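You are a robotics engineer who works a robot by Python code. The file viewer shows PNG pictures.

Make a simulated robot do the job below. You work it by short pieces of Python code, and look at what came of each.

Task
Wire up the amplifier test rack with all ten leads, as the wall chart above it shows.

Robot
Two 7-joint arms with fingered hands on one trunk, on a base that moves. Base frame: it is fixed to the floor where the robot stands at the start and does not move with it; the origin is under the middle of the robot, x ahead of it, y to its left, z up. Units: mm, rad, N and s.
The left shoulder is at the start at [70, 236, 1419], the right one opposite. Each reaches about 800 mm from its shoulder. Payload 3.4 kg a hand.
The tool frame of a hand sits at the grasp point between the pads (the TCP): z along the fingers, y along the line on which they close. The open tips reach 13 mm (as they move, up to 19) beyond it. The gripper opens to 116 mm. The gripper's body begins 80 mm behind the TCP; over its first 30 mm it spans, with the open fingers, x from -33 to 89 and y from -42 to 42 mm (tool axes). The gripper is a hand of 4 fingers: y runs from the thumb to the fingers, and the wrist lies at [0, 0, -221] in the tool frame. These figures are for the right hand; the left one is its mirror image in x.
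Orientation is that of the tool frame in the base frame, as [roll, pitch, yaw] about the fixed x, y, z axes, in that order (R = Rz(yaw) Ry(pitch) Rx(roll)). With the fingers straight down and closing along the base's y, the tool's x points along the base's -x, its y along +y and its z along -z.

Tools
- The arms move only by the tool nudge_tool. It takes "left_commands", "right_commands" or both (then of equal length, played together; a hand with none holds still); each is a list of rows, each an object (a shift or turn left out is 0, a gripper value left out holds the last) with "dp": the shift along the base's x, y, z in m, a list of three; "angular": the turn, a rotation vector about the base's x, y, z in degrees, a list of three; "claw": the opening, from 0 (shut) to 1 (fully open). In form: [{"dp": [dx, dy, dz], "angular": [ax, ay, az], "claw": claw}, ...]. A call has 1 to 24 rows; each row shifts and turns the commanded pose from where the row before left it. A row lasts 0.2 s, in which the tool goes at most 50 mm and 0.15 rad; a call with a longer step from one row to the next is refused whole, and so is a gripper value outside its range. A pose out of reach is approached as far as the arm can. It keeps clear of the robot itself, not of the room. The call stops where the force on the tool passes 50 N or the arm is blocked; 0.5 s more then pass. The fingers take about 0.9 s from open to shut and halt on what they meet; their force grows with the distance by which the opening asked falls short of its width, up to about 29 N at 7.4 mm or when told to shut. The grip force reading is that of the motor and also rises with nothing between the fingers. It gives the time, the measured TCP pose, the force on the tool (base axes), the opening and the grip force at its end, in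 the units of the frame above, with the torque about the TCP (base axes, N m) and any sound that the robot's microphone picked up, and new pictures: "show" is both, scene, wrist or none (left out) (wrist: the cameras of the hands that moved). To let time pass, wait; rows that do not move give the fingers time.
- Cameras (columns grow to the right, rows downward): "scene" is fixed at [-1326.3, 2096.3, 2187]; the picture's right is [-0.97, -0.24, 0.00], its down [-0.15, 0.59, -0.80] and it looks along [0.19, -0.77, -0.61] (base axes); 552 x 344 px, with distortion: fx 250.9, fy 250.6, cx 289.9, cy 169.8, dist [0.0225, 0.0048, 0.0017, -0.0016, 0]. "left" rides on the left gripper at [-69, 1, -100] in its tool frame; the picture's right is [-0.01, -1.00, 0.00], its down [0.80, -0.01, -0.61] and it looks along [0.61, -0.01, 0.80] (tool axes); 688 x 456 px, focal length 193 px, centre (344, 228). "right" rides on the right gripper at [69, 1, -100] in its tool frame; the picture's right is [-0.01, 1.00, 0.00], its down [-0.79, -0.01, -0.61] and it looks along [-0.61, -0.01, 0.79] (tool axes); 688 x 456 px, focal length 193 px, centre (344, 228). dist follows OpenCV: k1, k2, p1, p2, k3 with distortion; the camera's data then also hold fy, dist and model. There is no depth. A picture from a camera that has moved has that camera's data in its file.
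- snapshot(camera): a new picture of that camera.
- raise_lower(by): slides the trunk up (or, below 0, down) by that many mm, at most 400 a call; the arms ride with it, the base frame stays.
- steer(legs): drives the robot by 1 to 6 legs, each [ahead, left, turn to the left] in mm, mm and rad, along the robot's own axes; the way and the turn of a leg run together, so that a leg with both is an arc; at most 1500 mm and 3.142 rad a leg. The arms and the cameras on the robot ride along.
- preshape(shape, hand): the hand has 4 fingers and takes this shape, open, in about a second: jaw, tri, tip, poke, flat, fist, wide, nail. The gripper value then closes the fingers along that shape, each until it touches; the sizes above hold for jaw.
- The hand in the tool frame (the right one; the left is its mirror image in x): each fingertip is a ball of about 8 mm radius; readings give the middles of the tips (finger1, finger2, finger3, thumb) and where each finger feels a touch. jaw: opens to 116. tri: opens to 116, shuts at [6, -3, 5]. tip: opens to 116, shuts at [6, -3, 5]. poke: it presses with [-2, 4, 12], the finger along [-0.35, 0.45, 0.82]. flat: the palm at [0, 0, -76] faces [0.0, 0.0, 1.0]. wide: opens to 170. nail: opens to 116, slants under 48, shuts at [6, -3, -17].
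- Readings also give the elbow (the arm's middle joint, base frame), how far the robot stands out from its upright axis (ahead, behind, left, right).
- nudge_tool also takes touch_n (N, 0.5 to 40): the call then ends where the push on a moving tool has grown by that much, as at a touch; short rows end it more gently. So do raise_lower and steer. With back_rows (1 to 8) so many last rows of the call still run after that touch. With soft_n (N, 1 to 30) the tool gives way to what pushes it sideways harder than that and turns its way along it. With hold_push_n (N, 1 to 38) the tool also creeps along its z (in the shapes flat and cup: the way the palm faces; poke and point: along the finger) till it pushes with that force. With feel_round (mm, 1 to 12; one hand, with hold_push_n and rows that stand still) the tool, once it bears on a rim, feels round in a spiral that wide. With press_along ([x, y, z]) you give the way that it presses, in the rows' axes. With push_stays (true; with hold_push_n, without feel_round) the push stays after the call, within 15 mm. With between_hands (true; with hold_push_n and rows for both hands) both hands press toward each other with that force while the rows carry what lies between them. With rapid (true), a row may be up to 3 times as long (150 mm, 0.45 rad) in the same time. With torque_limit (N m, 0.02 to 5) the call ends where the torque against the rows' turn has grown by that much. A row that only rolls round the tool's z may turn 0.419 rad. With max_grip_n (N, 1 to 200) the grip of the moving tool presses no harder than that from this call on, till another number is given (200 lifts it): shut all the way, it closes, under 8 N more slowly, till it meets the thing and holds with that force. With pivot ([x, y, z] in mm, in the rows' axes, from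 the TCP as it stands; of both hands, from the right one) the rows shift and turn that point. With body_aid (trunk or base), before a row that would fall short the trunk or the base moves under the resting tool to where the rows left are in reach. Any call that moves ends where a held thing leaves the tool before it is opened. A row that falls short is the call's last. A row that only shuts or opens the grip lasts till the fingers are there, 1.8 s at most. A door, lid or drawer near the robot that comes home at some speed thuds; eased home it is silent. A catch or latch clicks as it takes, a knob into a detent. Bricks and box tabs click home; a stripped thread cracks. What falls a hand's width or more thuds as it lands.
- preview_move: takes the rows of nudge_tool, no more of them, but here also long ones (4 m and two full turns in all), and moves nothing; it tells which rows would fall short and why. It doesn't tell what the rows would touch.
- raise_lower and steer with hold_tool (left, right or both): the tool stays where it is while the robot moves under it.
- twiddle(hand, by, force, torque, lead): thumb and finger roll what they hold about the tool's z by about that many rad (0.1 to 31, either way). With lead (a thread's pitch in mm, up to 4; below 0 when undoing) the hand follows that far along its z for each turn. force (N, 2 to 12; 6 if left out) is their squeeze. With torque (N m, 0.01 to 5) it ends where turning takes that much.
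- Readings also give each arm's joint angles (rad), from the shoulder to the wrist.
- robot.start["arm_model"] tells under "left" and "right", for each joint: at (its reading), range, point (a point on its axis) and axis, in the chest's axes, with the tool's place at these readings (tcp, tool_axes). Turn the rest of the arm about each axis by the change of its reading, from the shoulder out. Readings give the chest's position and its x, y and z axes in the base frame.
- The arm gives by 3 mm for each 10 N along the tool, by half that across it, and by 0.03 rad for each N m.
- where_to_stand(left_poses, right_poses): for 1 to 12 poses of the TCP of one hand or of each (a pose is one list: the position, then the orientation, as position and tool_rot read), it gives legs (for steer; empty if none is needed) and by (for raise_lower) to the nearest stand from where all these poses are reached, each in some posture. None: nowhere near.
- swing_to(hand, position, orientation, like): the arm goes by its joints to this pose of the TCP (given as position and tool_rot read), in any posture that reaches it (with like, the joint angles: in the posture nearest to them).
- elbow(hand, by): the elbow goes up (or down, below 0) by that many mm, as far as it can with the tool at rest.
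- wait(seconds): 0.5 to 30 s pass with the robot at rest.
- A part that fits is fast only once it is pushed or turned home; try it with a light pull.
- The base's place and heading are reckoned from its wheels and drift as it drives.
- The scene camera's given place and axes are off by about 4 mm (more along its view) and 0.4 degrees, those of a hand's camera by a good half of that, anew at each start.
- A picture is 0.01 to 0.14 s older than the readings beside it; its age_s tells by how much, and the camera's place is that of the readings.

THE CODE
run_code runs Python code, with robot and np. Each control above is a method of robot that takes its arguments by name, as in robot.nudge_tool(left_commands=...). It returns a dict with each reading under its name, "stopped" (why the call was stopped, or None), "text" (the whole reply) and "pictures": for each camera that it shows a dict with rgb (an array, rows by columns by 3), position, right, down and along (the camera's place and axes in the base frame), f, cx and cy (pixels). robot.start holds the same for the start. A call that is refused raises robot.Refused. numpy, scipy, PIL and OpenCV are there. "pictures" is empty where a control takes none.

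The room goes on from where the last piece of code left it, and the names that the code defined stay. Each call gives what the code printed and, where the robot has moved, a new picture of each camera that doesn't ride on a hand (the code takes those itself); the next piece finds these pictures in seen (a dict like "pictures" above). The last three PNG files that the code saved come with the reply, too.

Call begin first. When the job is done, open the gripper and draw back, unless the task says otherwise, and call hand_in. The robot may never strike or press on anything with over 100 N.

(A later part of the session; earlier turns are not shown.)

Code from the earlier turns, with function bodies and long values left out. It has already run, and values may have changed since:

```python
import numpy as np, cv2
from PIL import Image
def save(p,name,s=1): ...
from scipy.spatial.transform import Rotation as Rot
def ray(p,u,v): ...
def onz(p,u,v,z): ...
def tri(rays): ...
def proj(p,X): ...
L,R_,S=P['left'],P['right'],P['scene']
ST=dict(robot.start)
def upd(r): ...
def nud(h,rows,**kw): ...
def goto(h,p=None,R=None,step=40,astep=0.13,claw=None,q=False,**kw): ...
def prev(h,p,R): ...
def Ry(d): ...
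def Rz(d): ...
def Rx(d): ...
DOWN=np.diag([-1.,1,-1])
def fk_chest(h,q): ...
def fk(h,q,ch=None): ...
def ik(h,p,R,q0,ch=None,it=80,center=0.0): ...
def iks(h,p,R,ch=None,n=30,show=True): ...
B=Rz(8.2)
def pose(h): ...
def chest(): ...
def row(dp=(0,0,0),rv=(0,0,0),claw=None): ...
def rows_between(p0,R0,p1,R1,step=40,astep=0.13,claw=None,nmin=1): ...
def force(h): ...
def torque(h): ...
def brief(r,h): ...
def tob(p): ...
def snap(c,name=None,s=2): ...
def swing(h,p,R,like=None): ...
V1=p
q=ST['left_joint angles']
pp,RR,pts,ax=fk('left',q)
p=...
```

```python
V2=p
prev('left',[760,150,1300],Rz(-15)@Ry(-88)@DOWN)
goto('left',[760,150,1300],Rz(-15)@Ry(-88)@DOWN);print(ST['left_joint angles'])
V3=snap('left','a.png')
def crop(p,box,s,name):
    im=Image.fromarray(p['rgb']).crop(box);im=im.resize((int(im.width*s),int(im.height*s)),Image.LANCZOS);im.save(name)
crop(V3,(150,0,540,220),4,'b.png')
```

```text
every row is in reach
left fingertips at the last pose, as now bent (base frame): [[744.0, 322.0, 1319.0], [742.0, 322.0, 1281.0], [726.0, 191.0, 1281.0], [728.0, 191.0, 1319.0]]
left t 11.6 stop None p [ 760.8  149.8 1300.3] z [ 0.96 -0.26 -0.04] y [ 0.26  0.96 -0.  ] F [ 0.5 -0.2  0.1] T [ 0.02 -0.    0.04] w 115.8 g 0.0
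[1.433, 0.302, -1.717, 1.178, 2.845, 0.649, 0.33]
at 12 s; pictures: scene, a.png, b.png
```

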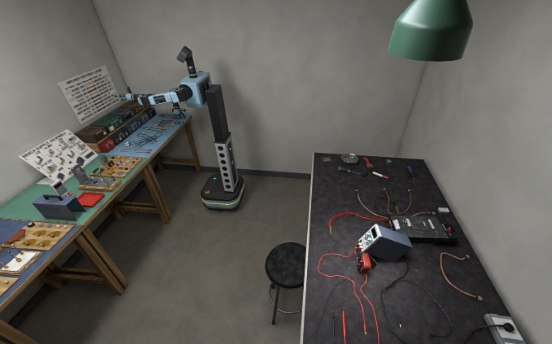

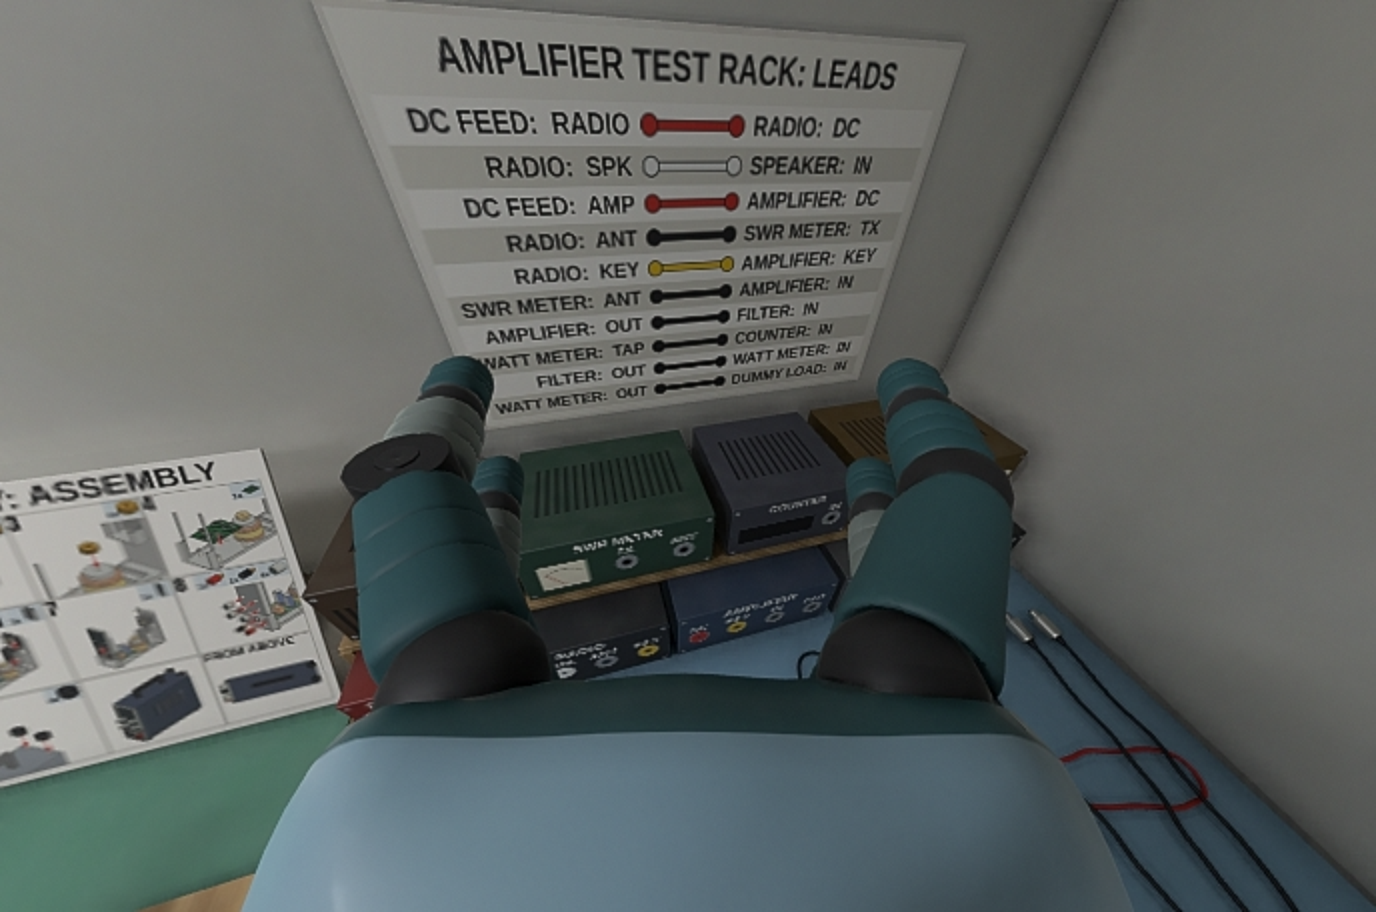

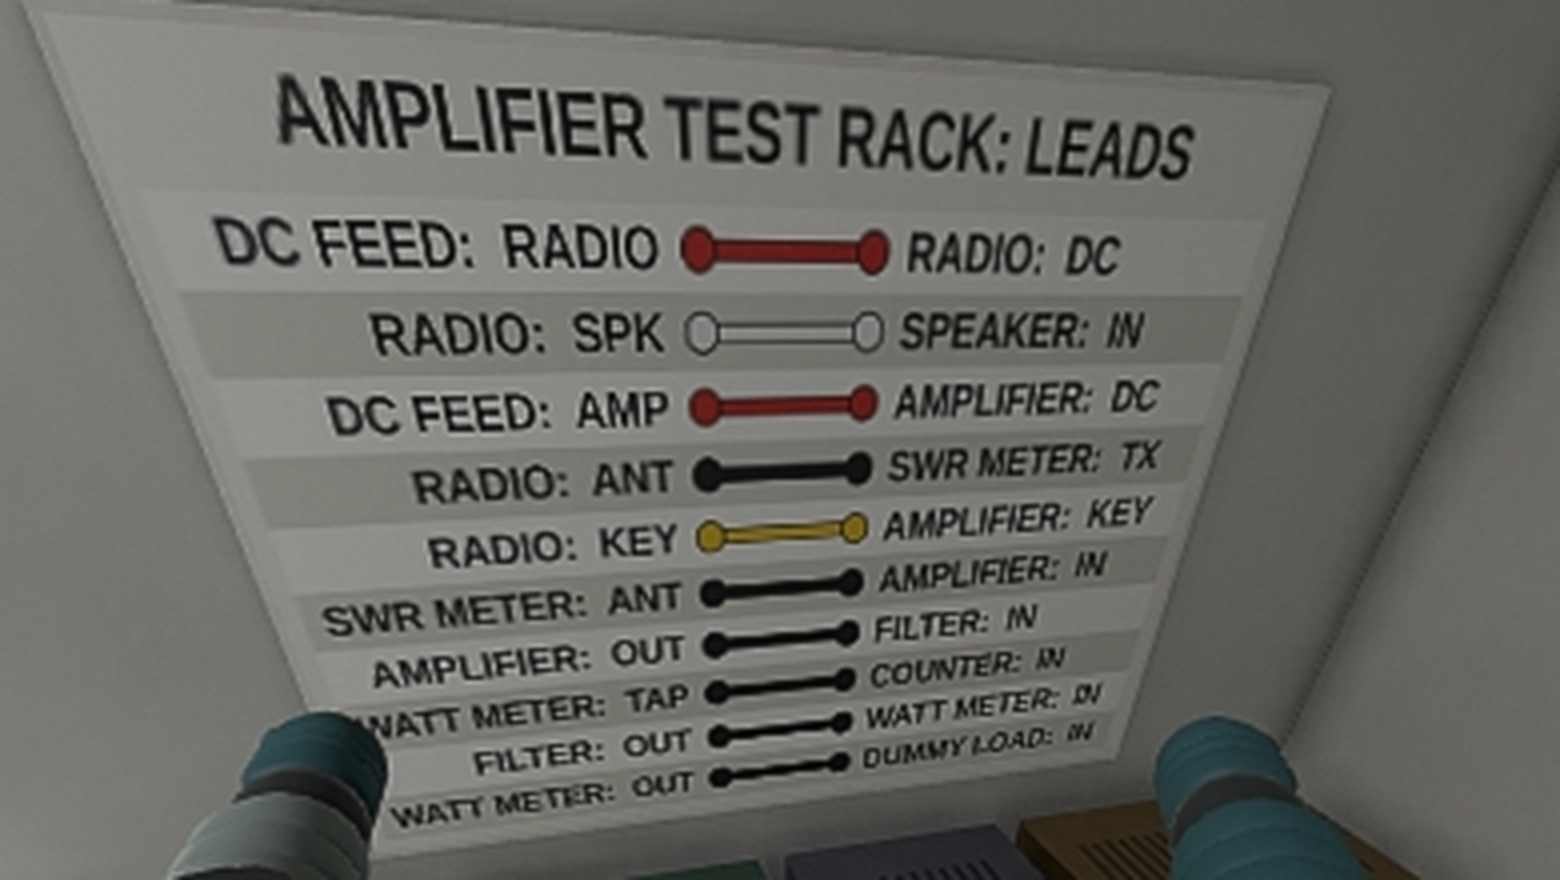

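```python
import pickle
ims=[]
for sh in ['tri','tip','nail','jaw']:
    r=upd(robot.preshape(shape=sh,hand='right'))
    print(sh,'open',r['right_fingertips'],r['right_width'])
    for c in (0.3,0.12,0.0):
        r=nud('right',[row(claw=c)])
        print('  ',c,r['right_fingertips'],r['right_width'],r['right_grip_force'])
        if c==0.12: ims.append(snap('right')['rgb'])
Image.fromarray(np.vstack([np.hstack(ims[:2]),np.hstack(ims[2:])])).save('a.png')
```

```text
tri open [[19.1, 66.0, 4.9], [-18.8, 66.2, 4.8], [-19.1, -66.2, 5.1], [19.1, -65.9, 5.2]] 115.9
   0.3 [[19.7, 24.9, 5.2], [-18.4, 25.2, 5.1], [-18.9, -24.8, 5.5], [19.2, -24.8, 4.0]] 35.3 0.0
   0.12 [[18.8, 10.3, 2.7], [-19.3, 11.3, 2.4], [-19.8, -10.9, 3.2], [18.4, -12.7, 2.7]] 13.1 0.1
   0.0 [[19.5, 5.8, 5.1], [-18.5, 5.2, 3.6], [-18.9, -5.3, 4.3], [18.6, -4.0, 2.7]] 0.1 29.1
tip open [[19.3, 59.0, 6.7], [-18.6, 60.7, 6.7], [-19.1, -61.4, 6.7], [19.5, -62.7, 6.4]] 116.0
   0.3 [[19.5, 24.5, 5.3], [-18.4, 24.6, 4.5], [-18.9, -24.6, 4.8], [19.0, -24.2, 5.2]] 33.2 0.0
   0.12 [[18.8, 12.0, 3.8], [-18.7, 12.3, 3.5], [-19.3, -13.5, 4.7], [19.2, -14.3, 4.3]] 14.2 0.2
   0.0 [[19.5, 6.0, 3.7], [-18.6, 3.4, 4.7], [-18.6, -5.2, 4.5], [19.4, -5.6, 4.0]] 0.1 28.9
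nail open [[19.1, 61.1, 6.5], [-19.2, 61.9, 5.1], [-19.3, -63.3, 5.4], [19.0, -64.2, 4.4]] 114.7
   0.3 [[19.2, 22.5, -16.6], [-19.1, 22.9, -17.3], [-19.3, -23.1, -17.5], [19.2, -23.8, -18.1]] 29.7 0.2
   0.12 [[19.0, 14.1, -17.9], [-19.1, 13.6, -18.2], [-18.9, -14.1, -17.6], [19.3, -14.2, -18.2]] 13.1 0.1
   0.0 [[19.2, 5.6, -18.8], [-18.8, 5.0, -18.0], [-19.1, -4.8, -18.7], [19.0, -4.3, -18.0]] 0.1 28.8
jaw open [[19.3, 59.8, 5.4], [-19.5, 60.1, 6.1], [-19.4, -59.7, 6.0], [19.0, -63.9, 5.4]] 113.7
   0.3 [[18.4, 24.8, 5.1], [-19.3, 25.6, 5.0], [-18.6, -24.5, 4.8], [18.6, -25.0, 5.2]] 33.5 0.0
   0.12 [[18.7, 8.0, 2.1], [-19.4, 7.8, 1.7], [-18.8, -6.9, 2.0], [18.7, -10.2, 2.9]] 11.6 0.1
   0.0 [[19.0, 6.2, 4.6], [-19.5, 5.5, 3.5], [-19.1, -4.2, 3.9], [19.2, -3.8, 2.9]] 0.0 29.0
at 34 s; pictures: scene, a.png
```

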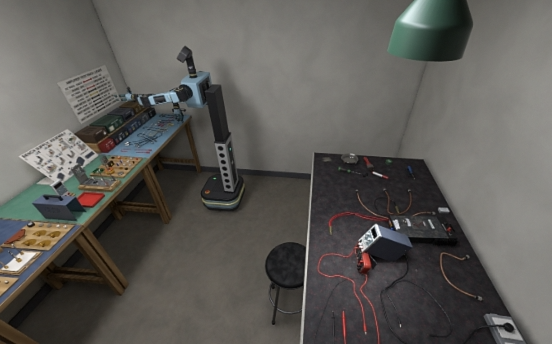

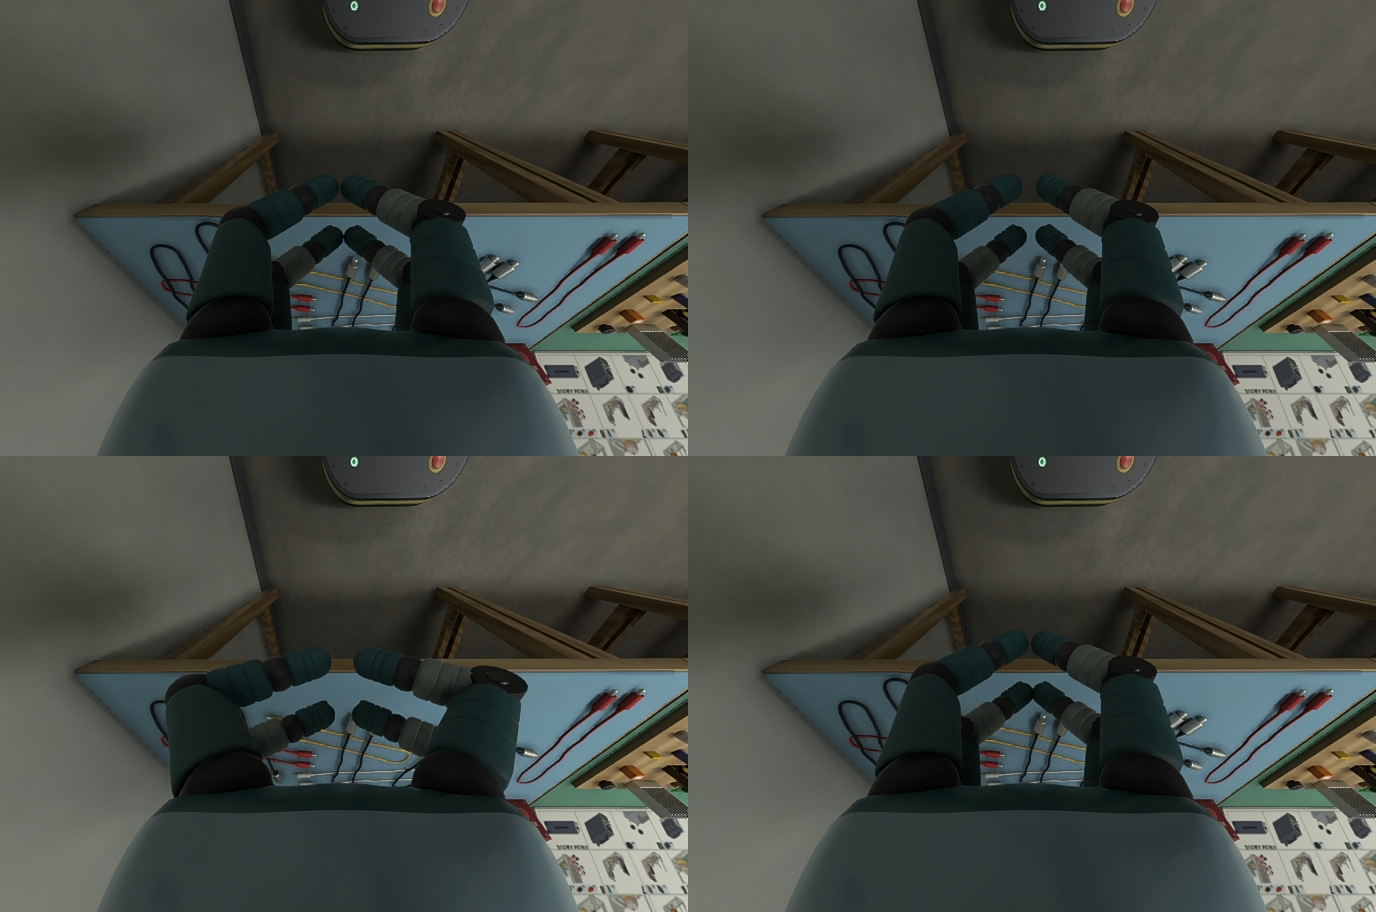

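```python
r=nud('right',[row(claw=1.0)])
prev('right',[480,0,1080],DOWN)
goto('right',[480,0,1080],DOWN);print(ST['right_joint angles'],B.T@np.array(ST['right_elbow']))
for n,a,b in [('spk in',(681,237),(580,647)),('swr tx',(835,239),(705,648)),('swr ant',(900,239),(757,649)),('watt out',(1261,242),(1048,650)),('dummy',(1172,344),(1064,747))]:
    print(n,tri([ray(V1,a[0]/2,a[1]/2),ray(V2,b[0]/2,b[1]/2)]))
for n,a,b in [('swr tx',(835,239),(627,562)),('swr ant',(900,239),(684,549)),('counter',(1084,241),(832,517)),('radio key',(818,342),(648,650)),('amp dc',(869,342),(699,636)),('amp key',(908,342),(737,627))]:
    print(n,tri([ray(V1,a[0]/2,a[1]/2),ray(V3,b[0]/2,b[1]/2)]))
p=snap('right','a.png')
```

```text
every row is in reach
right fingertips at the last pose, as now bent (base frame): [[447.0, 131.0, 1075.0], [485.0, 137.0, 1075.0], [503.0, 8.0, 1075.0], [466.0, 1.0, 1075.0]]
right t 36.2 stop None p [ 480.4    1.4 1080. ] z [-0. -0. -1.] y [-0.  1. -0.] F [-0.2 -0.7 -0.3] T [ 0.02  0.02 -0.04] w 115.7 g 0.0
[0.552, 0.209, -0.538, 1.634, 0.478, -1.995, -0.974] [ 229.63 -149.48 1201.3 ]
spk in (array([944.49, 336.8 , 991.74]), [0.7535031824468618, 0.7535031824467395])
swr tx (array([945.  , 171.11, 990.53]), [0.40567377298596397, 0.40567377298598906])
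swr ant (array([941.84, 102.84, 993.56]), [0.7930450304186132, 0.7930450304188195])
watt out (array([ 936.8 , -278.01,  999.38]), [0.50554484308949, 0.5055448430889374])
dummy (array([ 881.25, -288.23,  895.07]), [0.22124297780534027, 0.22124297780539898])
swr tx (array([943.23, 171.94, 992.33]), [0.31935623495219934, 0.3193562349525591])
swr ant (array([942.33, 103.3 , 994.29]), [0.1448565238736762, 0.14485652387369743])
counter (array([944.2 , -98.07, 991.84]), [0.32091670566259095, 0.3209167056627112])
radio key (array([882.46, 163.85, 893.63]), [0.07249693393324873, 0.0724969339332282])
amp dc (array([882.6 ,  99.19, 894.16]), [0.08105988154009001, 0.0810598815397704])
amp key (array([881.62,  49.67, 894.9 ]), [0.6494315590151947, 0.6494315590146845])
at 36 s; pictures: scene, a.png
```

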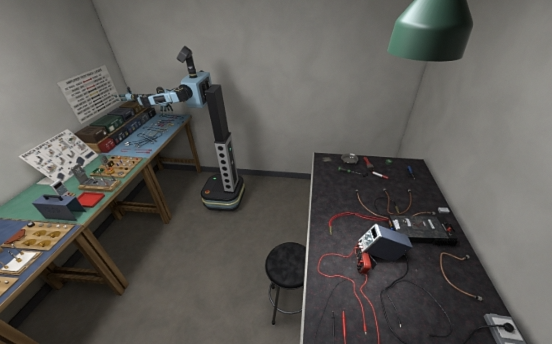

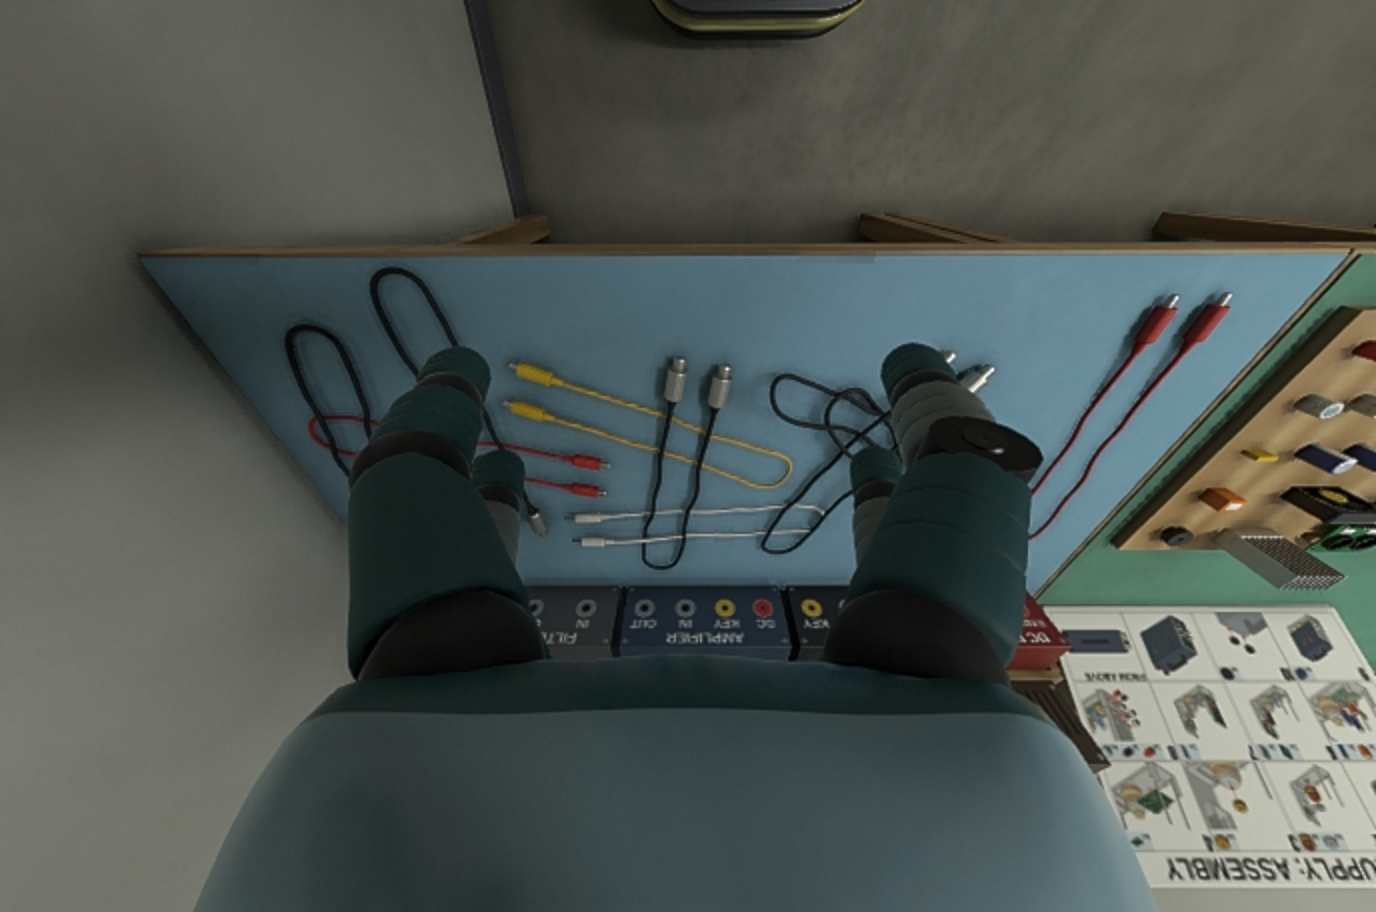

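```python
V4=p
def HR(h,psi=0,tilt=0):
    "upright hand, camera behind, plug heading psi; tilt>0: fingers point forward"
    R0=DOWN if h=='right' else Rz(180)@DOWN
    return Rz(psi)@Ry(-tilt)@R0
o=iks('left',[560,330,1130],HR('left'))
for tgt,like in [(([560,330,1130],HR('left')),[0.9,0.3,-0.8,1.3,0.7,-1.9,-1.1]),(([680,300,1200],Ry(-60)@DOWN),[0.7,0.3,-0.8,1.6,0.7,-0.7,2.0])]:
    try:
        swing('left',*tgt,like=like);break
    except robot.Refused as e: print(e)
```

```text
[ 1.48  0.6  -1.64  1.28 -1.61  1.43  2.25] 0.58 elbow [ 308.92  497.24 1395.45]
[ 1.3   0.59 -1.36  1.28  1.34 -1.56 -0.91] 0.44 elbow [ 303.93  495.16 1360.41]
left t 39.0 stop None p [ 560.4  329.6 1130.4] z [-0.   -0.01 -1.  ] y [-0.   -1.    0.01] F [ 0.6 -0.3  0.4] T [-0.02  0.03  0.04] w 115.9 g 0.0
[0.908, 0.384, -0.658, 1.302, 0.78, -1.885, -1.084] [ 289.31  453.27 1276.3 ]
at 39 s; pictures: scene
```

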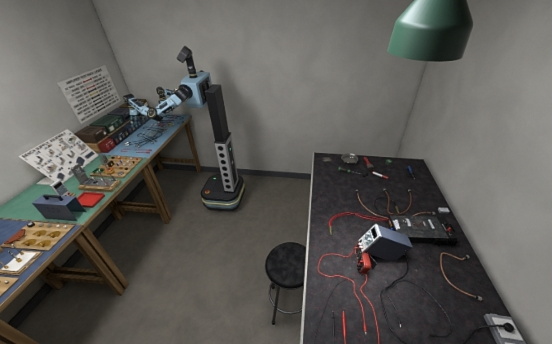

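```python
L0=tob(L)
for n,uv in [('base front',(770,325)),('base left',(697,380)),('base right',(845,380)),('col front',(765,420)),('rear',(720,455))]:
    print(n,[onz(L0,uv[0]/2,uv[1]/2,z).round() for z in (150,250)])
for n,uv in [('leg R foot',(548,225)),('leg L foot',(862,225)),('base front',(760,38)),('wall',(520,215))]:
    print(n,onz(V4,uv[0]/2,uv[1]/2,0).round())
for uv in [(142,256),(345,522),(1350,254),(1045,592)]: print(onz(V4,uv[0]/2,uv[1]/2,858).round())
def ortho(p,x0,x1,y0,y1,z=862,res=1.0):
    # picture: up=+x, left=+y
    xs=np.arange(x1,x0,-res);ys=np.arange(y1,y0,-res)
    Y,X=np.meshgrid(ys,xs);W=np.stack([X,Y,np.full_like(X,z,dtype=float)],-1)
    uv=proj(p,W).astype(np.float32)
    ok=((W-p['position'])@p['along'])>1
    im=cv2.remap(p['rgb'],uv[...,0]-0.5,uv[...,1]-0.5,cv2.INTER_CUBIC,borderMode=cv2.BORDER_CONSTANT)
    im[~ok]=0
    return im
def grid(im,x0,x1,y0,y1,res,st=50,lines=False):
    im=im.copy()
    for x in np.arange(np.ceil(x0/st)*st,x1,st):
        v=int(round((x1-x)/res));cv2.putText(im,str(int(x)),(0,v+4),0,0.45,(255,255,0),1)
        for y in np.arange(np.ceil(y0/st)*st,y1,st):
            u=int(round((y1-y)/res));cv2.drawMarker(im,(u,v),(255,255,0),cv2.MARKER_CROSS,5,1)
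    for y in np.arange(np.ceil(y0/st)*st,y1,st):
        u=int(round((y1-y)/res));cv2.putText(im,str(int(y)),(u-14,12),0,0.45,(255,255,0),1)
    return im
def omap(p,name,box=(440,920,-420,520),z=862,res=0.65,st=50):
    Image.fromarray(grid(ortho(p,*box,z,res),*box,res,st)).save(name)
V5=snap('left','a.png')
omap(V1,'b.png');omap(V5,'c.png')
```

```text
base front [array([201., -19., 150.]), array([237.,  -3., 250.])]
base left [array([ 57., 210., 150.]), array([106., 205., 250.])]
base right [array([  -5., -253.,  150.]), array([  50., -215.,  250.])]
col front [array([-121.,   -1.,  150.]), array([-56.,  14., 250.])]
rear [array([-249.,  163.,  150.]), array([-172.,  163.,  250.])]
leg R foot [ 540. -370.    0.]
leg L foot [546. 459.   0.]
base front [203. 154.   0.]
wall [ 517. -438.    0.]
[ 465. -412.  858.]
[ 755. -416.  858.]
[470. 499. 858.]
[906. 510. 858.]
at 39 s; pictures: a.png, b.png, c.png
```

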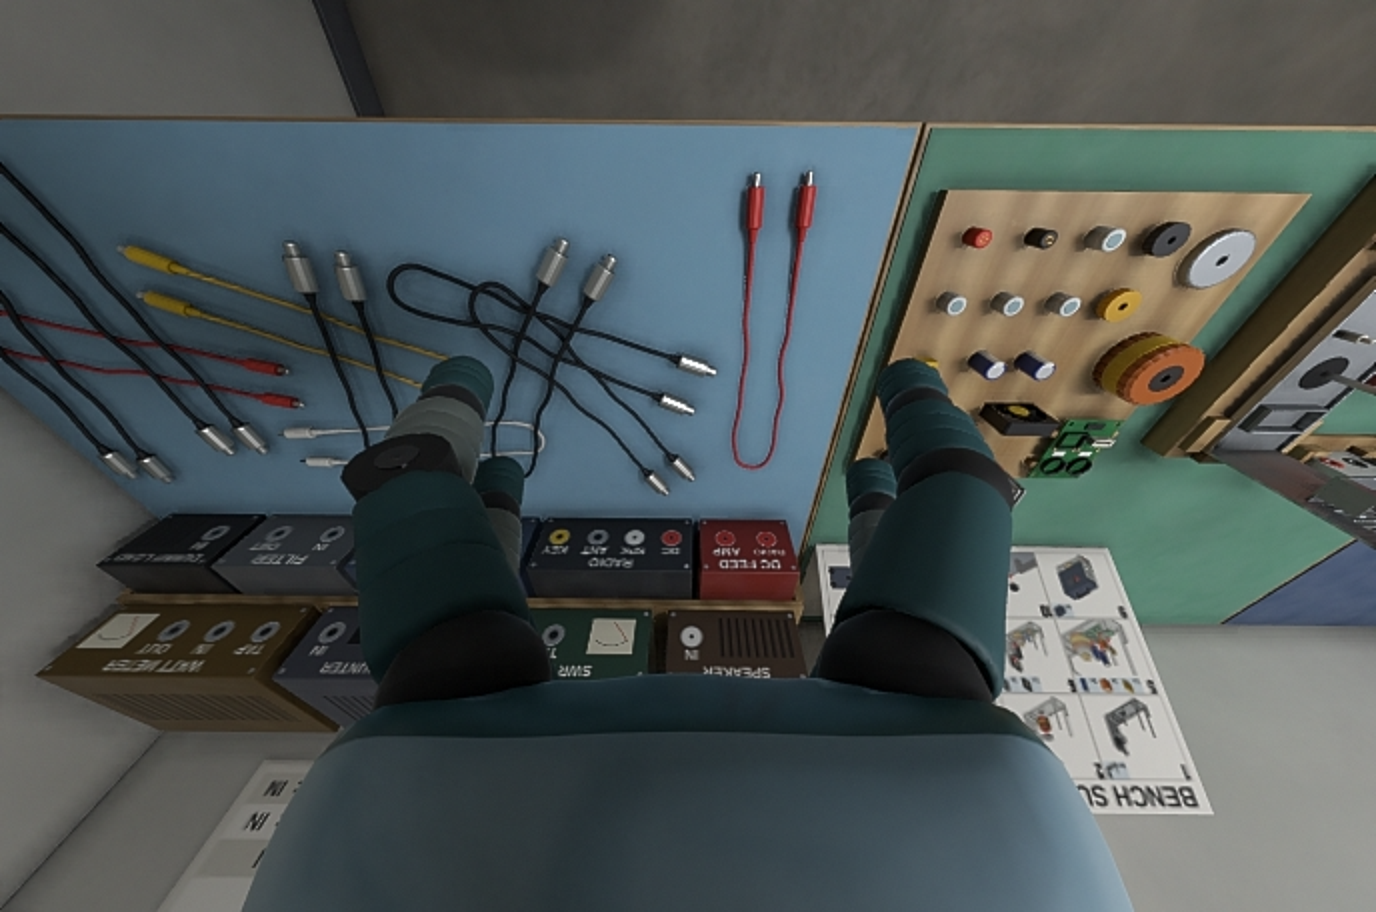

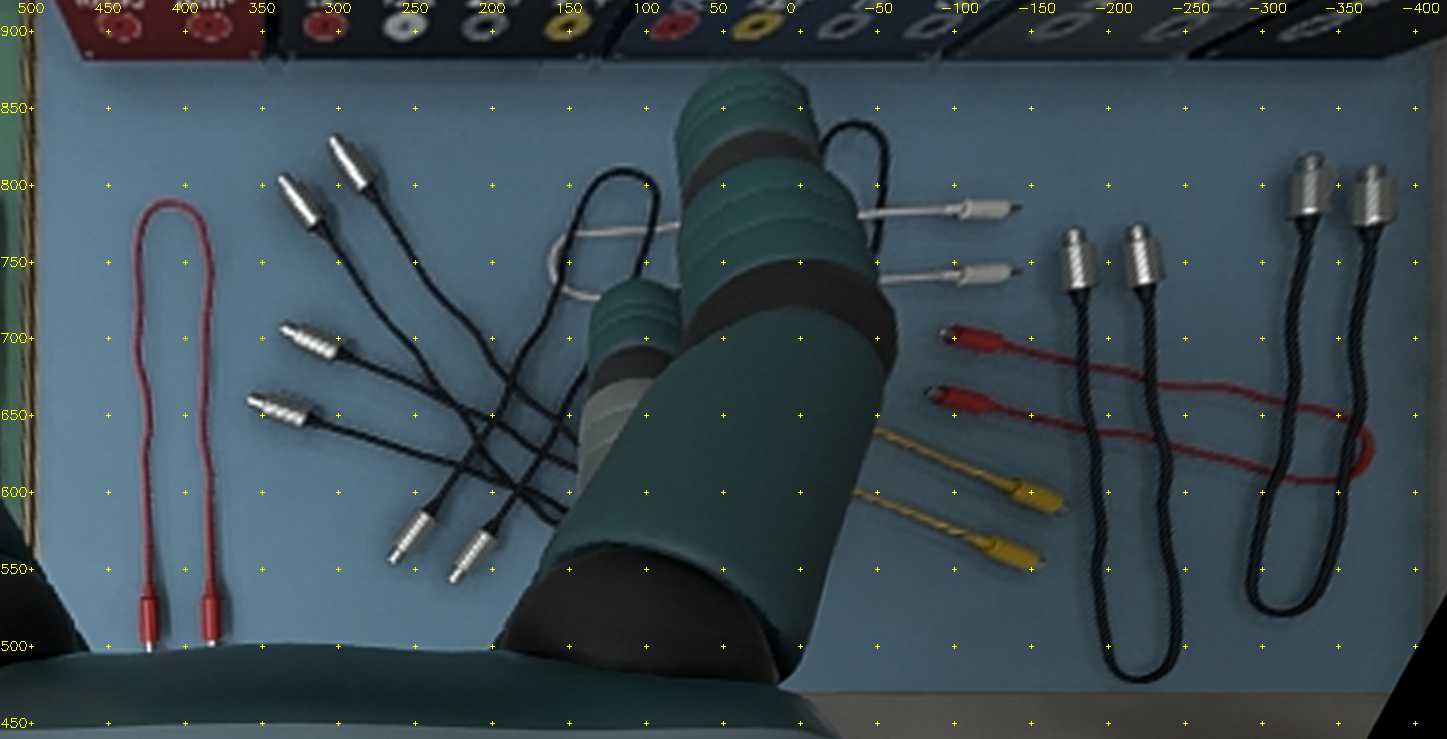

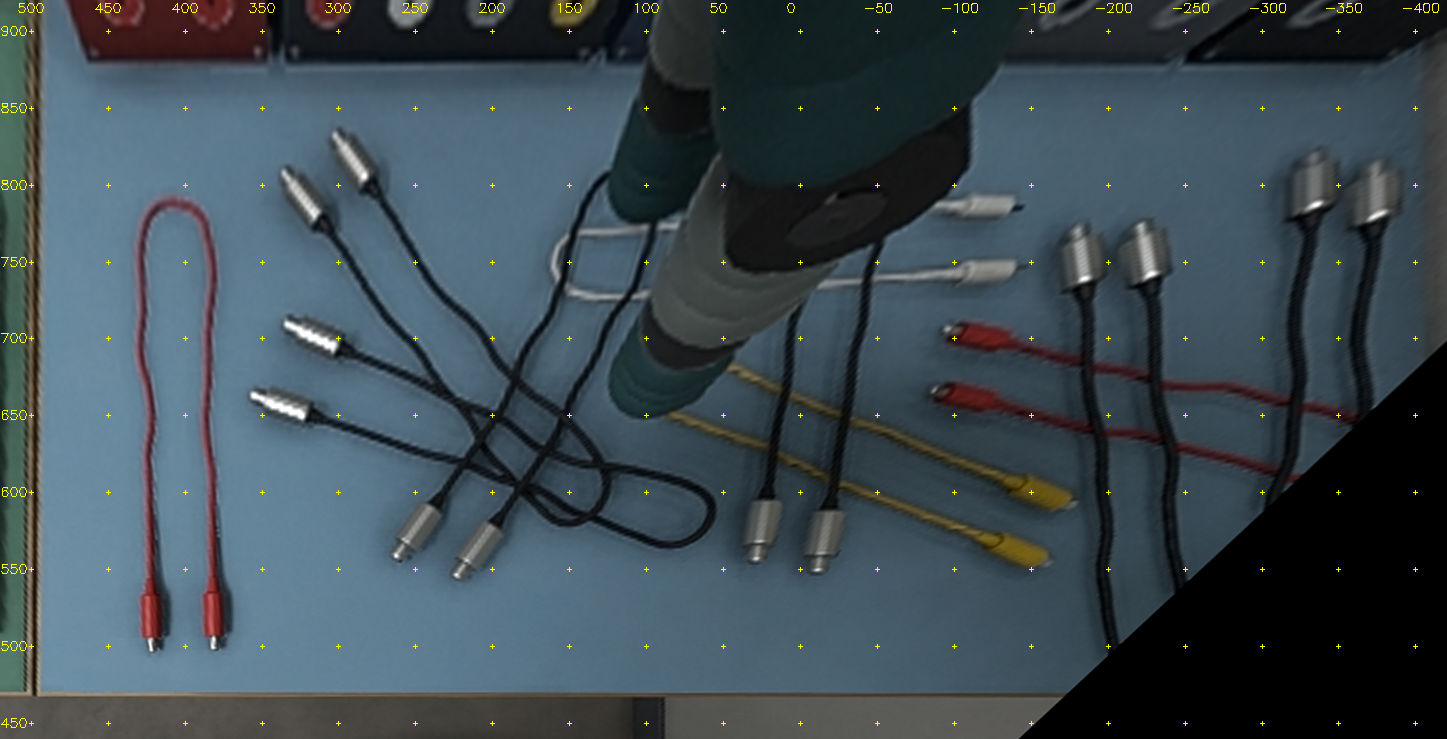

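```python
def reach(h,p,R,ch):
    best=None
    for q0 in ([0.9,0.38,-0.66,1.3,0.78,-1.8,-1.08],[0.2,0.2,-0.3,1.9,0.3,-1.6,1.5],[0.2,0.2,-0.3,1.9,0.3,-1.6,-2.5]):
        q,err,m,pts=ik(h,np.array(p,float),R,q0,ch,it=50,center=0.15)
        s=(err>2,-m)
        if best is None or s<best[0]: best=(s,q,err,m,pts[3])
    return best[1:]
for cx,cz in [(330,1419),(330,1330),(390,1380)]:
    ch=(np.array([cx,128,cz]),np.eye(3));print('--',cx,cz)
    for h,p,ps in [('left',[530,420,866],180),('left',[845,437,894],0),('left',[905,337,993],0),('left',[905,103,993],0),('left',[845,0,894],0),('right',[845,-288,894],0),('right',[905,-278,993],0),('right',[905,103,993],0),('right',[590,0,866],-180),('right',[580,-110,866],-110),('right',[680,-130,866],80)]:
        q,err,m,el=reach(h,p,HR(h,ps),ch);print(h,p,ps,q,round(err),round(m,2),el.round())
```

```text
-- 330 1419
left [530, 420, 866] 180 [-0.71  0.37 -0.02  1.99  0.28 -1.26  1.75] 0 0.44 [ 252.  461. 1207.]
left [845, 437, 894] 0 [ 0.7   0.52 -0.92  0.88  0.92 -1.21 -1.34] 0 0.8 [ 570.  479. 1240.]
left [905, 337, 993] 0 [ 0.97  0.35 -1.05  0.86  0.96 -1.41 -1.16] 0 0.6 [ 623.  433. 1281.]
left [905, 103, 993] 0 [ 1.07 -0.26 -1.05  0.35  0.77 -1.33 -0.96] 49 0.14 [ 630.  269. 1308.]
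left [845, 0, 894] 0 [ 0.84 -0.28 -1.07  0.35  0.53 -1.21 -0.75] 208 0.12 [ 597.  264. 1259.]
right [845, -288, 894] 0 [ 0.67  0.39 -0.18  0.56  0.44 -1.25 -1.82] 0 0.52 [ 577. -207. 1237.]
right [905, -278, 993] 0 [ 0.92  0.36 -0.19  0.49  0.37 -1.42 -1.8 ] 0 0.46 [ 619. -200. 1286.]
right [905, 103, 993] 0 [ 1.   -0.31 -0.36  0.35  0.14 -1.38 -1.15] 11 0.09 [ 628.  -16. 1302.]
right [590, 0, 866] -180 [-0.35  0.16 -0.46  1.82 -0.02 -1.44  2.06] 0 0.56 [ 328. -140. 1155.]
right [580, -110, 866] -110 [-0.29  0.75 -0.59  1.92  0.42 -1.25  1.06] 0 0.59 [ 360. -283. 1209.]
right [680, -130, 866] 80 [ 0.47  0.89 -1.27  1.64  0.83 -1.06 -2.13] 0 0.87 [ 492. -305. 1252.]
-- 330 1330
left [530, 420, 866] 180 [-0.81  0.37  0.1   2.33  0.33 -1.51  1.75] 0 0.19 [ 232.  464. 1134.]
left [845, 437, 894] 0 [ 0.77  0.72 -0.97  1.24  1.03 -1.4  -1.18] 0 0.61 [ 561.  527. 1183.]
left [905, 337, 993] 0 [ 1.11  0.48 -1.13  1.1   1.12 -1.57 -1.04] 0 0.44 [ 630.  467. 1228.]
left [905, 103, 993] 0 [ 1.26 -0.37 -0.94  0.23  0.79 -1.44 -1.02] 3 0.03 [ 637.  244. 1273.]
left [845, 0, 894] 0 [ 1.   -0.34 -1.04  0.38  0.65 -1.35 -0.75] 137 0.06 [ 614.  248. 1207.]
right [845, -288, 894] 0 [ 0.74  0.8  -0.84  1.05  1.06 -1.36 -1.48] 0 0.64 [ 550. -290. 1191.]
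right [905, -278, 993] 0 [ 1.06  0.7  -0.92  0.86  1.08 -1.54 -1.52] 0 0.46 [ 601. -267. 1236.]
right [905, 103, 993] 0 [ 1.2  -0.05 -1.19  0.68  1.04 -1.53 -0.89] 0 0.35 [ 654.  -68. 1243.]
right [590, 0, 866] -180 [-0.38  0.17 -0.46  2.14 -0.02 -1.73  2.05] 0 0.28 [ 321. -142. 1068.]
right [580, -110, 866] -110 [-0.28  0.95 -0.55  2.24  0.56 -1.42  1.2 ] 0 0.27 [ 373. -322. 1158.]
right [680, -130, 866] 80 [ 0.53  1.06 -1.18  1.94  0.92 -1.25 -2.08] 0 0.57 [ 485. -335. 1201.]
-- 390 1380
left [530, 420, 866] 180 [-0.99  0.27  0.1   2.23  0.24 -1.24  1.66] 0 0.16 [ 252.  439. 1212.]
left [845, 437, 894] 0 [ 0.55  0.81 -0.93  1.42  0.96 -1.29 -1.1 ] 0 0.71 [ 578.  546. 1214.]
left [905, 337, 993] 0 [ 0.92  0.63 -1.13  1.4   1.07 -1.51 -0.9 ] 0 0.5 [ 652.  504. 1248.]
left [905, 103, 993] 0 [ 1.07 -0.04 -1.29  0.9   1.   -1.48 -0.67] 0 0.36 [ 699.  324. 1257.]
left [845, 0, 894] 0 [ 0.89 -0.38 -0.98  0.2   0.52 -1.19 -0.76] 192 0.02 [ 658.  239. 1240.]
right [845, -288, 894] 0 [ 0.49  0.9  -0.78  1.24  1.06 -1.24 -1.4 ] 0 0.76 [ 562. -311. 1226.]
right [905, -278, 993] 0 [ 0.8   0.89 -0.88  1.21  1.13 -1.46 -1.39] 0 0.55 [ 605. -307. 1262.]
right [905, 103, 993] 0 [ 1.05  0.14 -1.29  1.09  1.03 -1.5  -0.67] 0 0.51 [ 699. -119. 1251.]
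right [590, 0, 866] -180 [-0.57  0.21 -0.49  2.09 -0.1  -1.49  2.1 ] 0 0.42 [ 332. -153. 1139.]
right [580, -110, 866] -110 [-0.48  0.93 -0.59  2.18  0.37 -1.23  1.24] 0 0.33 [ 397. -319. 1213.]
right [680, -130, 866] 80 [ 0.33  1.08 -1.2   1.96  0.74 -1.12 -1.99] 0 0.55 [ 516. -337. 1239.]
at 39 s; pictures: none, as the robot has not moved
```

```python
print('top',tri([ray(V1,736/2,194/2),ray(V2,617/2,618/2)]))
r=upd(robot.steer(legs=[[190,0,-0.004]]));print(r['stopped'],pose('left')[0],pose('right')[0])
goto('left',[720,340,1040],HR('left'));goto('right',[690,-60,1030],HR('right'))
r=upd(robot.steer(legs=[[160,0,0]],hold_tool='both'));print(r['text'])
print(chest())
```

```text
top (array([ 943.61,  284.66, 1042.18]), [0.03374478494141318, 0.03374478494158048])
None [ 756.55  326.13 1128.6 ] [ 673.62   -1.19 1079.4 ]
left t 42.6 stop None p [ 715.6  339.  1041.7] z [ 0. -0. -1.] y [ 0. -1.  0.] F [ 0.8 -0.1 -0.4] T [ 0.    0.   -0.03] w 115.9 g 0.0
right t 43.6 stop None p [ 689.8  -62.4 1029.5] z [ 0.  0. -1.] y [0. 1. 0.] F [ 0.4  0.5 -0.7] T [ 0.02 -0.04  0.01] w 115.7 g 0.1
time_s: 47.7
left_position: [657.0, 439.6, 1041.1]
left_tool_rot: [3.14, -0.003, 0.146]
left_wrist_force: [-0.6, 0.3, 0.7]
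left_torque: [-0.01, -0.01, 0.0]
left_width: 115.9
left_grip_force: 0.1
left_shape: jaw
left_fingertips: [[-19.7, 65.9, 5.5], [19.0, 65.9, 4.8], [19.3, -65.9, 5.7], [-19.5, -66.1, 5.4]]
left_joint angles: [0.22, 0.78, -0.588, 2.129, 0.782, -1.766, -0.761]
left_elbow: [407.1, 610.8, 1223.1]
right_position: [687.7, 39.1, 1029.5]
right_tool_rot: [-3.142, 0.004, -3.002]
right_wrist_force: [-0.3, 0.0, -0.8]
right_torque: [0.0, -0.05, 0.0]
right_width: 115.7
right_grip_force: 0.0
right_shape: jaw
right_fingertips: [[19.7, 66.1, 5.6], [-18.6, 66.2, 4.9], [-19.5, -65.5, 4.3], [19.0, -65.2, 5.2]]
right_joint angles: [0.003, 0.515, -0.442, 2.18, 0.49, -1.901, -0.902]
right_elbow: [473.1, -167.7, 1176.8]
trunk travel left (down, up): [-926.0, 14.0]
robot x, y, heading: [325.8, 178.9, 0.141]
stands out: [413.0, 263.0, 493.0, 431.0]
chest position: [328.2, 178.5, 1419.1]
chest axes: [[0.9904, 0.1382, -0.0013], [-0.1382, 0.9904, -0.0002], [0.0013, 0.0004, 1.0]]
(array([ 350.3 ,  129.86, 1419.1 ]), array([[ 1.,  0.,  0.],
       [-0.,  1.,  0.],
       [-0., -0.,  1.]]))
at 48 s; pictures: scene
```

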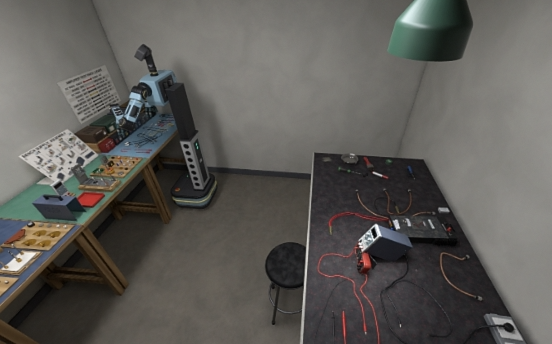

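```python
def save(p,name,s=2,rot=True):
    im=Image.fromarray(p['rgb'][::-1,::-1] if rot and 'dist' not in p else p['rgb'])
    if s!=1: im=im.resize((int(im.width*s),int(im.height*s)),Image.BICUBIC)
    im.save(name)
def snap(c,name=None,s=2):
    r=robot.snapshot(camera=c);upd(r)
    p=tob(r['pictures'][c]);p['cam']=c
    if c!='scene': p['tp'],p['tR']=pose(c)
    if name: save(p,name,s)
    return p
goto('left',[815,400,925],HR('left'))
A1=snap('left','a.png')
def fview(p,x,y0,y1,z0,z1,res):
    ys=np.arange(y1,y0,-res);zs=np.arange(z1,z0,-res)
    Y,Z=np.meshgrid(ys,zs);W=np.stack([np.full_like(Y,x,dtype=float),Y,Z],-1)
    uv=proj(p,W).astype(np.float32)
    return cv2.remap(p['rgb'],uv[...,0]-0.5,uv[...,1]-0.5,cv2.INTER_CUBIC,borderMode=cv2.BORDER_CONSTANT)
Image.fromarray(grid(fview(A1,882,280,500,850,950,0.2),850,950,280,500,0.2,10)).save('b.png')
print([k for k in robot.snapshot(camera='left')])
```

```text
left t 49.9 stop None p [819.4 399.7 926.1] z [ 0. -0. -1.] y [ 0. -1.  0.] F [-0.2  0.2  0.1] T [-0.   -0.02  0.  ] w 115.9 g 0.1
['stopped', 'text', 'taken', 'pictures']
at 50 s; pictures: scene, a.png, b.png
```

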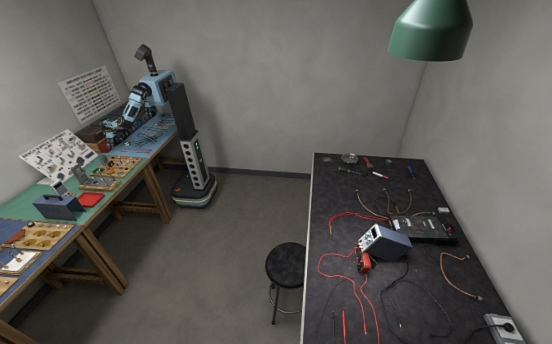

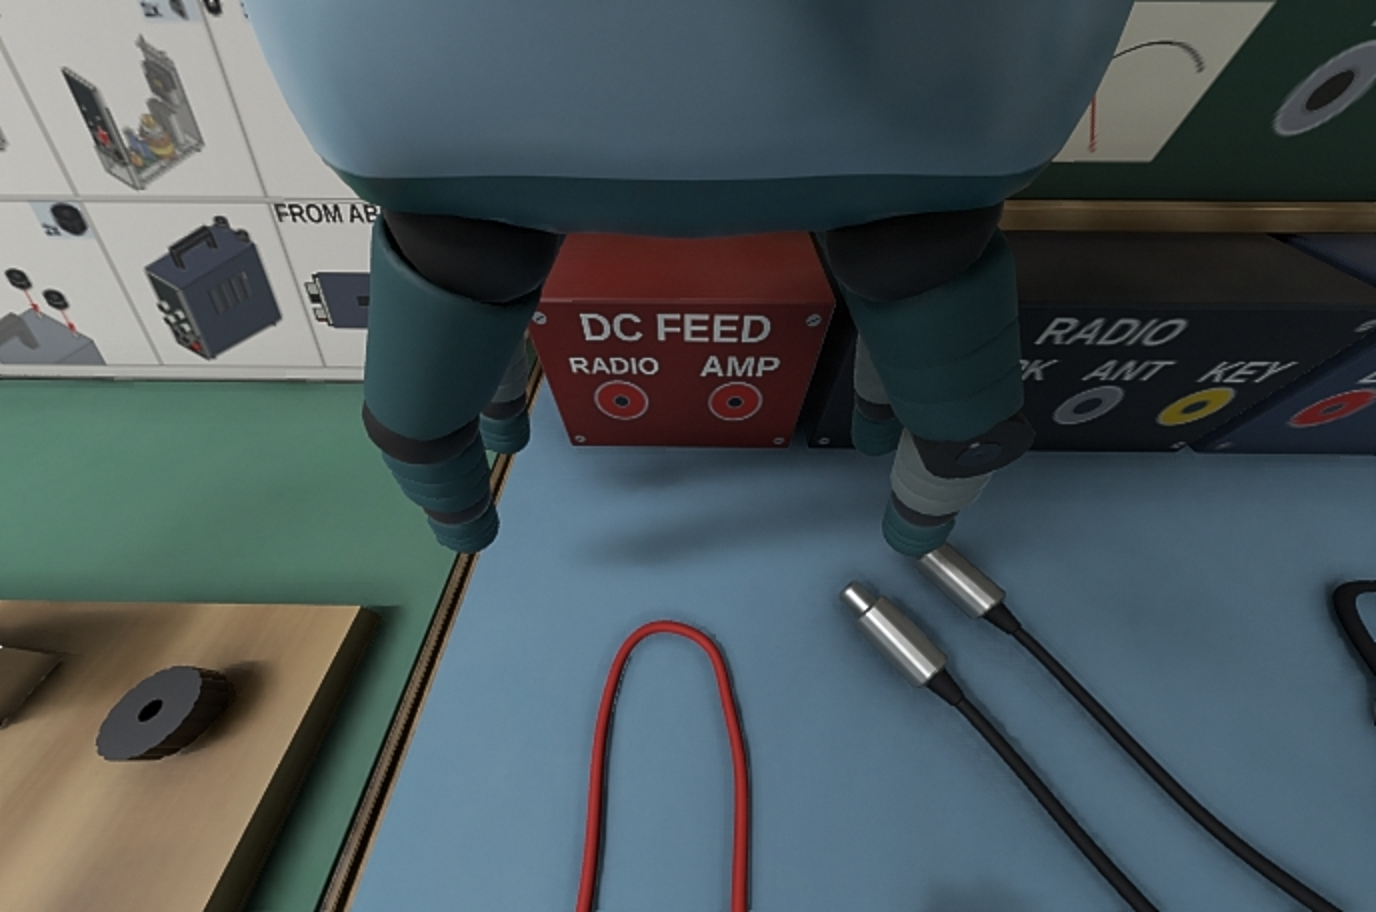

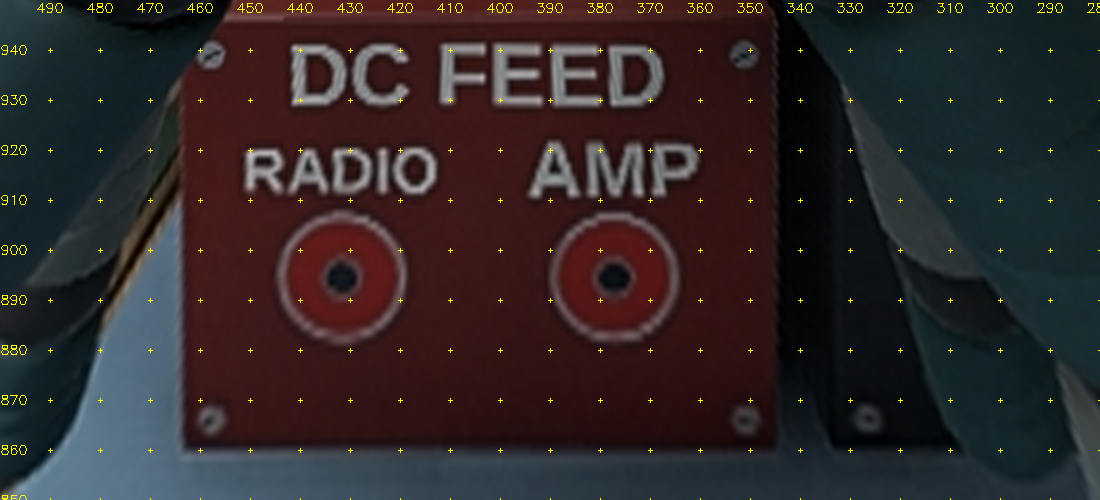

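```python
def elb(h): return B.T@np.array(ST[h+'_elbow'])
def go(h,p=None,R=None,tol=0.6,q=True,**kw):
    p0,R0=pose(h)
    p=p0 if p is None else np.asarray(p,float); R=R0 if R is None else R
    r=goto(h,p,R,q=True,**kw)
    for i in range(2):
        if r['stopped']: break
        p1,R1=pose(h)
        e=np.linalg.norm(p1-p); a=np.linalg.norm(Rot.from_matrix(R@R1.T).as_rotvec())
        if e>15 or a>0.08: print('FAR OFF',e,a,[ (k,v) for k,v in r.items() if 'short' in k]);break
        if e<tol and a<0.008: break
        r=goto(h,p,R,q=True)
    if not q: brief(r,h);print('   q',ST[h+'_joint angles'],'elbow',elb(h).round())
    return r
VL=[A1]
for p_,ps,ti in [([800,400,925],-25,0),([830,320,915],0,0),([790,290,940],25,15),([830,215,915],0,0),([790,190,930],-25,20),([800,250,1000],0,30),([860,337,1015],0,0),([860,200,1015],-10,0),([780,330,1010],20,30),([740,300,930],0,35)]:
    r=go('left',p_,HR('left',ps,ti),tol=3,q=False)
    if r['stopped']: break
    VL.append(snap('left'))
def mont(ps,name,nc=3):
    ims=[p['rgb'][::-1,::-1] if isinstance(p,dict) else p for p in ps]
    while len(ims)%nc: ims.append(np.zeros_like(ims[0]))
    Image.fromarray(np.vstack([np.hstack(ims[i:i+nc]) for i in range(0,len(ims),nc)])).save(name)
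mont(VL[1:10],'a.png')
```

```text
left t 51.2 stop None p [797.9 399.9 924.3] z [ 0. -0. -1.] y [-0.43 -0.9   0.  ] F [ 0.1  0.2 -0.9] T [ 0.01 -0.01  0.03] w 115.9 g 0.0
   q [0.4, 0.686, -0.75, 1.478, 0.78, -1.386, -1.513] elbow [ 529.  522. 1220.]
left t 53.2 stop None p [829.8 320.8 915.7] z [-0.01  0.   -1.  ] y [-0. -1. -0.] F [1.3 0.4 0.1] T [-0.02 -0.01  0.01] w 115.9 g 0.0
   q [0.496, 0.405, -0.757, 1.274, 0.623, -1.44, -1.051] elbow [ 564.  457. 1200.]
left t 54.6 stop None p [790.3 289.4 939.3] z [ 0.23  0.11 -0.97] y [ 0.43 -0.9   0.  ] F [ 1.1 -0.7 -0.1] T [-0.02  0.    0.04] w 115.9 g 0.0
   q [0.251, 0.435, -0.763, 1.7, 0.237, -1.484, -0.372] elbow [ 507.  462. 1176.]
left t 56.1 stop None p [831.  215.3 915.5] z [-0. -0. -1.] y [-0. -1.  0.] F [-0.3 -0.3 -1.4] T [ 0.01  0.05 -0.02] w 115.9 g 0.0
   q [0.571, 0.161, -0.85, 1.129, 0.524, -1.443, -0.918] elbow [ 583.  387. 1199.]
left t 57.6 stop None p [788.6 189.1 930.5] z [ 0.32 -0.14 -0.94] y [-0.42 -0.91 -0.01] F [-0.1  0.4  0.8] T [ 0.02 -0.03  0.01] w 115.9 g 0.1
   q [0.358, 0.421, -0.997, 1.651, 0.346, -1.201, -1.038] elbow [ 523.  455. 1183.]
left t 59.1 stop None p [800.1 250.7 998.6] z [ 0.5  -0.01 -0.87] y [-0. -1.  0.] F [-0.5  0.5 -0.4] T [ 0.01 -0.03 -0.01] w 115.9 g 0.2
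   q [0.223, 0.541, -0.848, 1.962, 0.106, -1.354, -0.623] elbow [ 494.  483. 1182.]
left t 60.7 stop None p [ 860.5  337.9 1015.6] z [-0.  0. -1.] y [-0.01 -1.   -0.  ] F [-0.4  0.7  0.1] T [-0.03  0.01 -0.01] w 115.9 g 0.0
   q [0.613, 0.468, -0.672, 1.426, 0.709, -1.682, -1.061] elbow [ 581.  470. 1226.]
left t 62.2 stop None p [ 858.9  198.6 1014.9] z [ 0.  0. -1.] y [-0.17 -0.99 -0.  ] F [-0.6 -0.1  1.4] T [ 0.    0.   -0.01] w 115.9 g 0.0
   q [0.726, 0.162, -0.845, 1.258, 0.614, -1.676, -1.019] elbow [ 616.  386. 1226.]
left t 64.9 stop None p [ 780.7  329.7 1009.1] z [ 0.47  0.17 -0.87] y [ 0.34 -0.94 -0.  ] F [-0.6  0.4 -0.2] T [-0.01  0.01  0.01] w 115.9 g 0.0
   q [0.133, 0.67, -0.757, 2.08, 0.075, -1.494, -0.33] elbow [ 470.  522. 1199.]
left t 66.0 stop None p [738.2 300.7 930.9] z [ 0.57  0.   -0.82] y [-0.   -1.   -0.01] F [-0.4  0.4 -0.1] T [-0.02  0.02  0.03] w 115.9 g 0.1
   q [0.002, 0.752, -0.932, 1.972, -0.15, -1.056, -0.38] elbow [ 435.  532. 1203.]
at 66 s; pictures: scene
```

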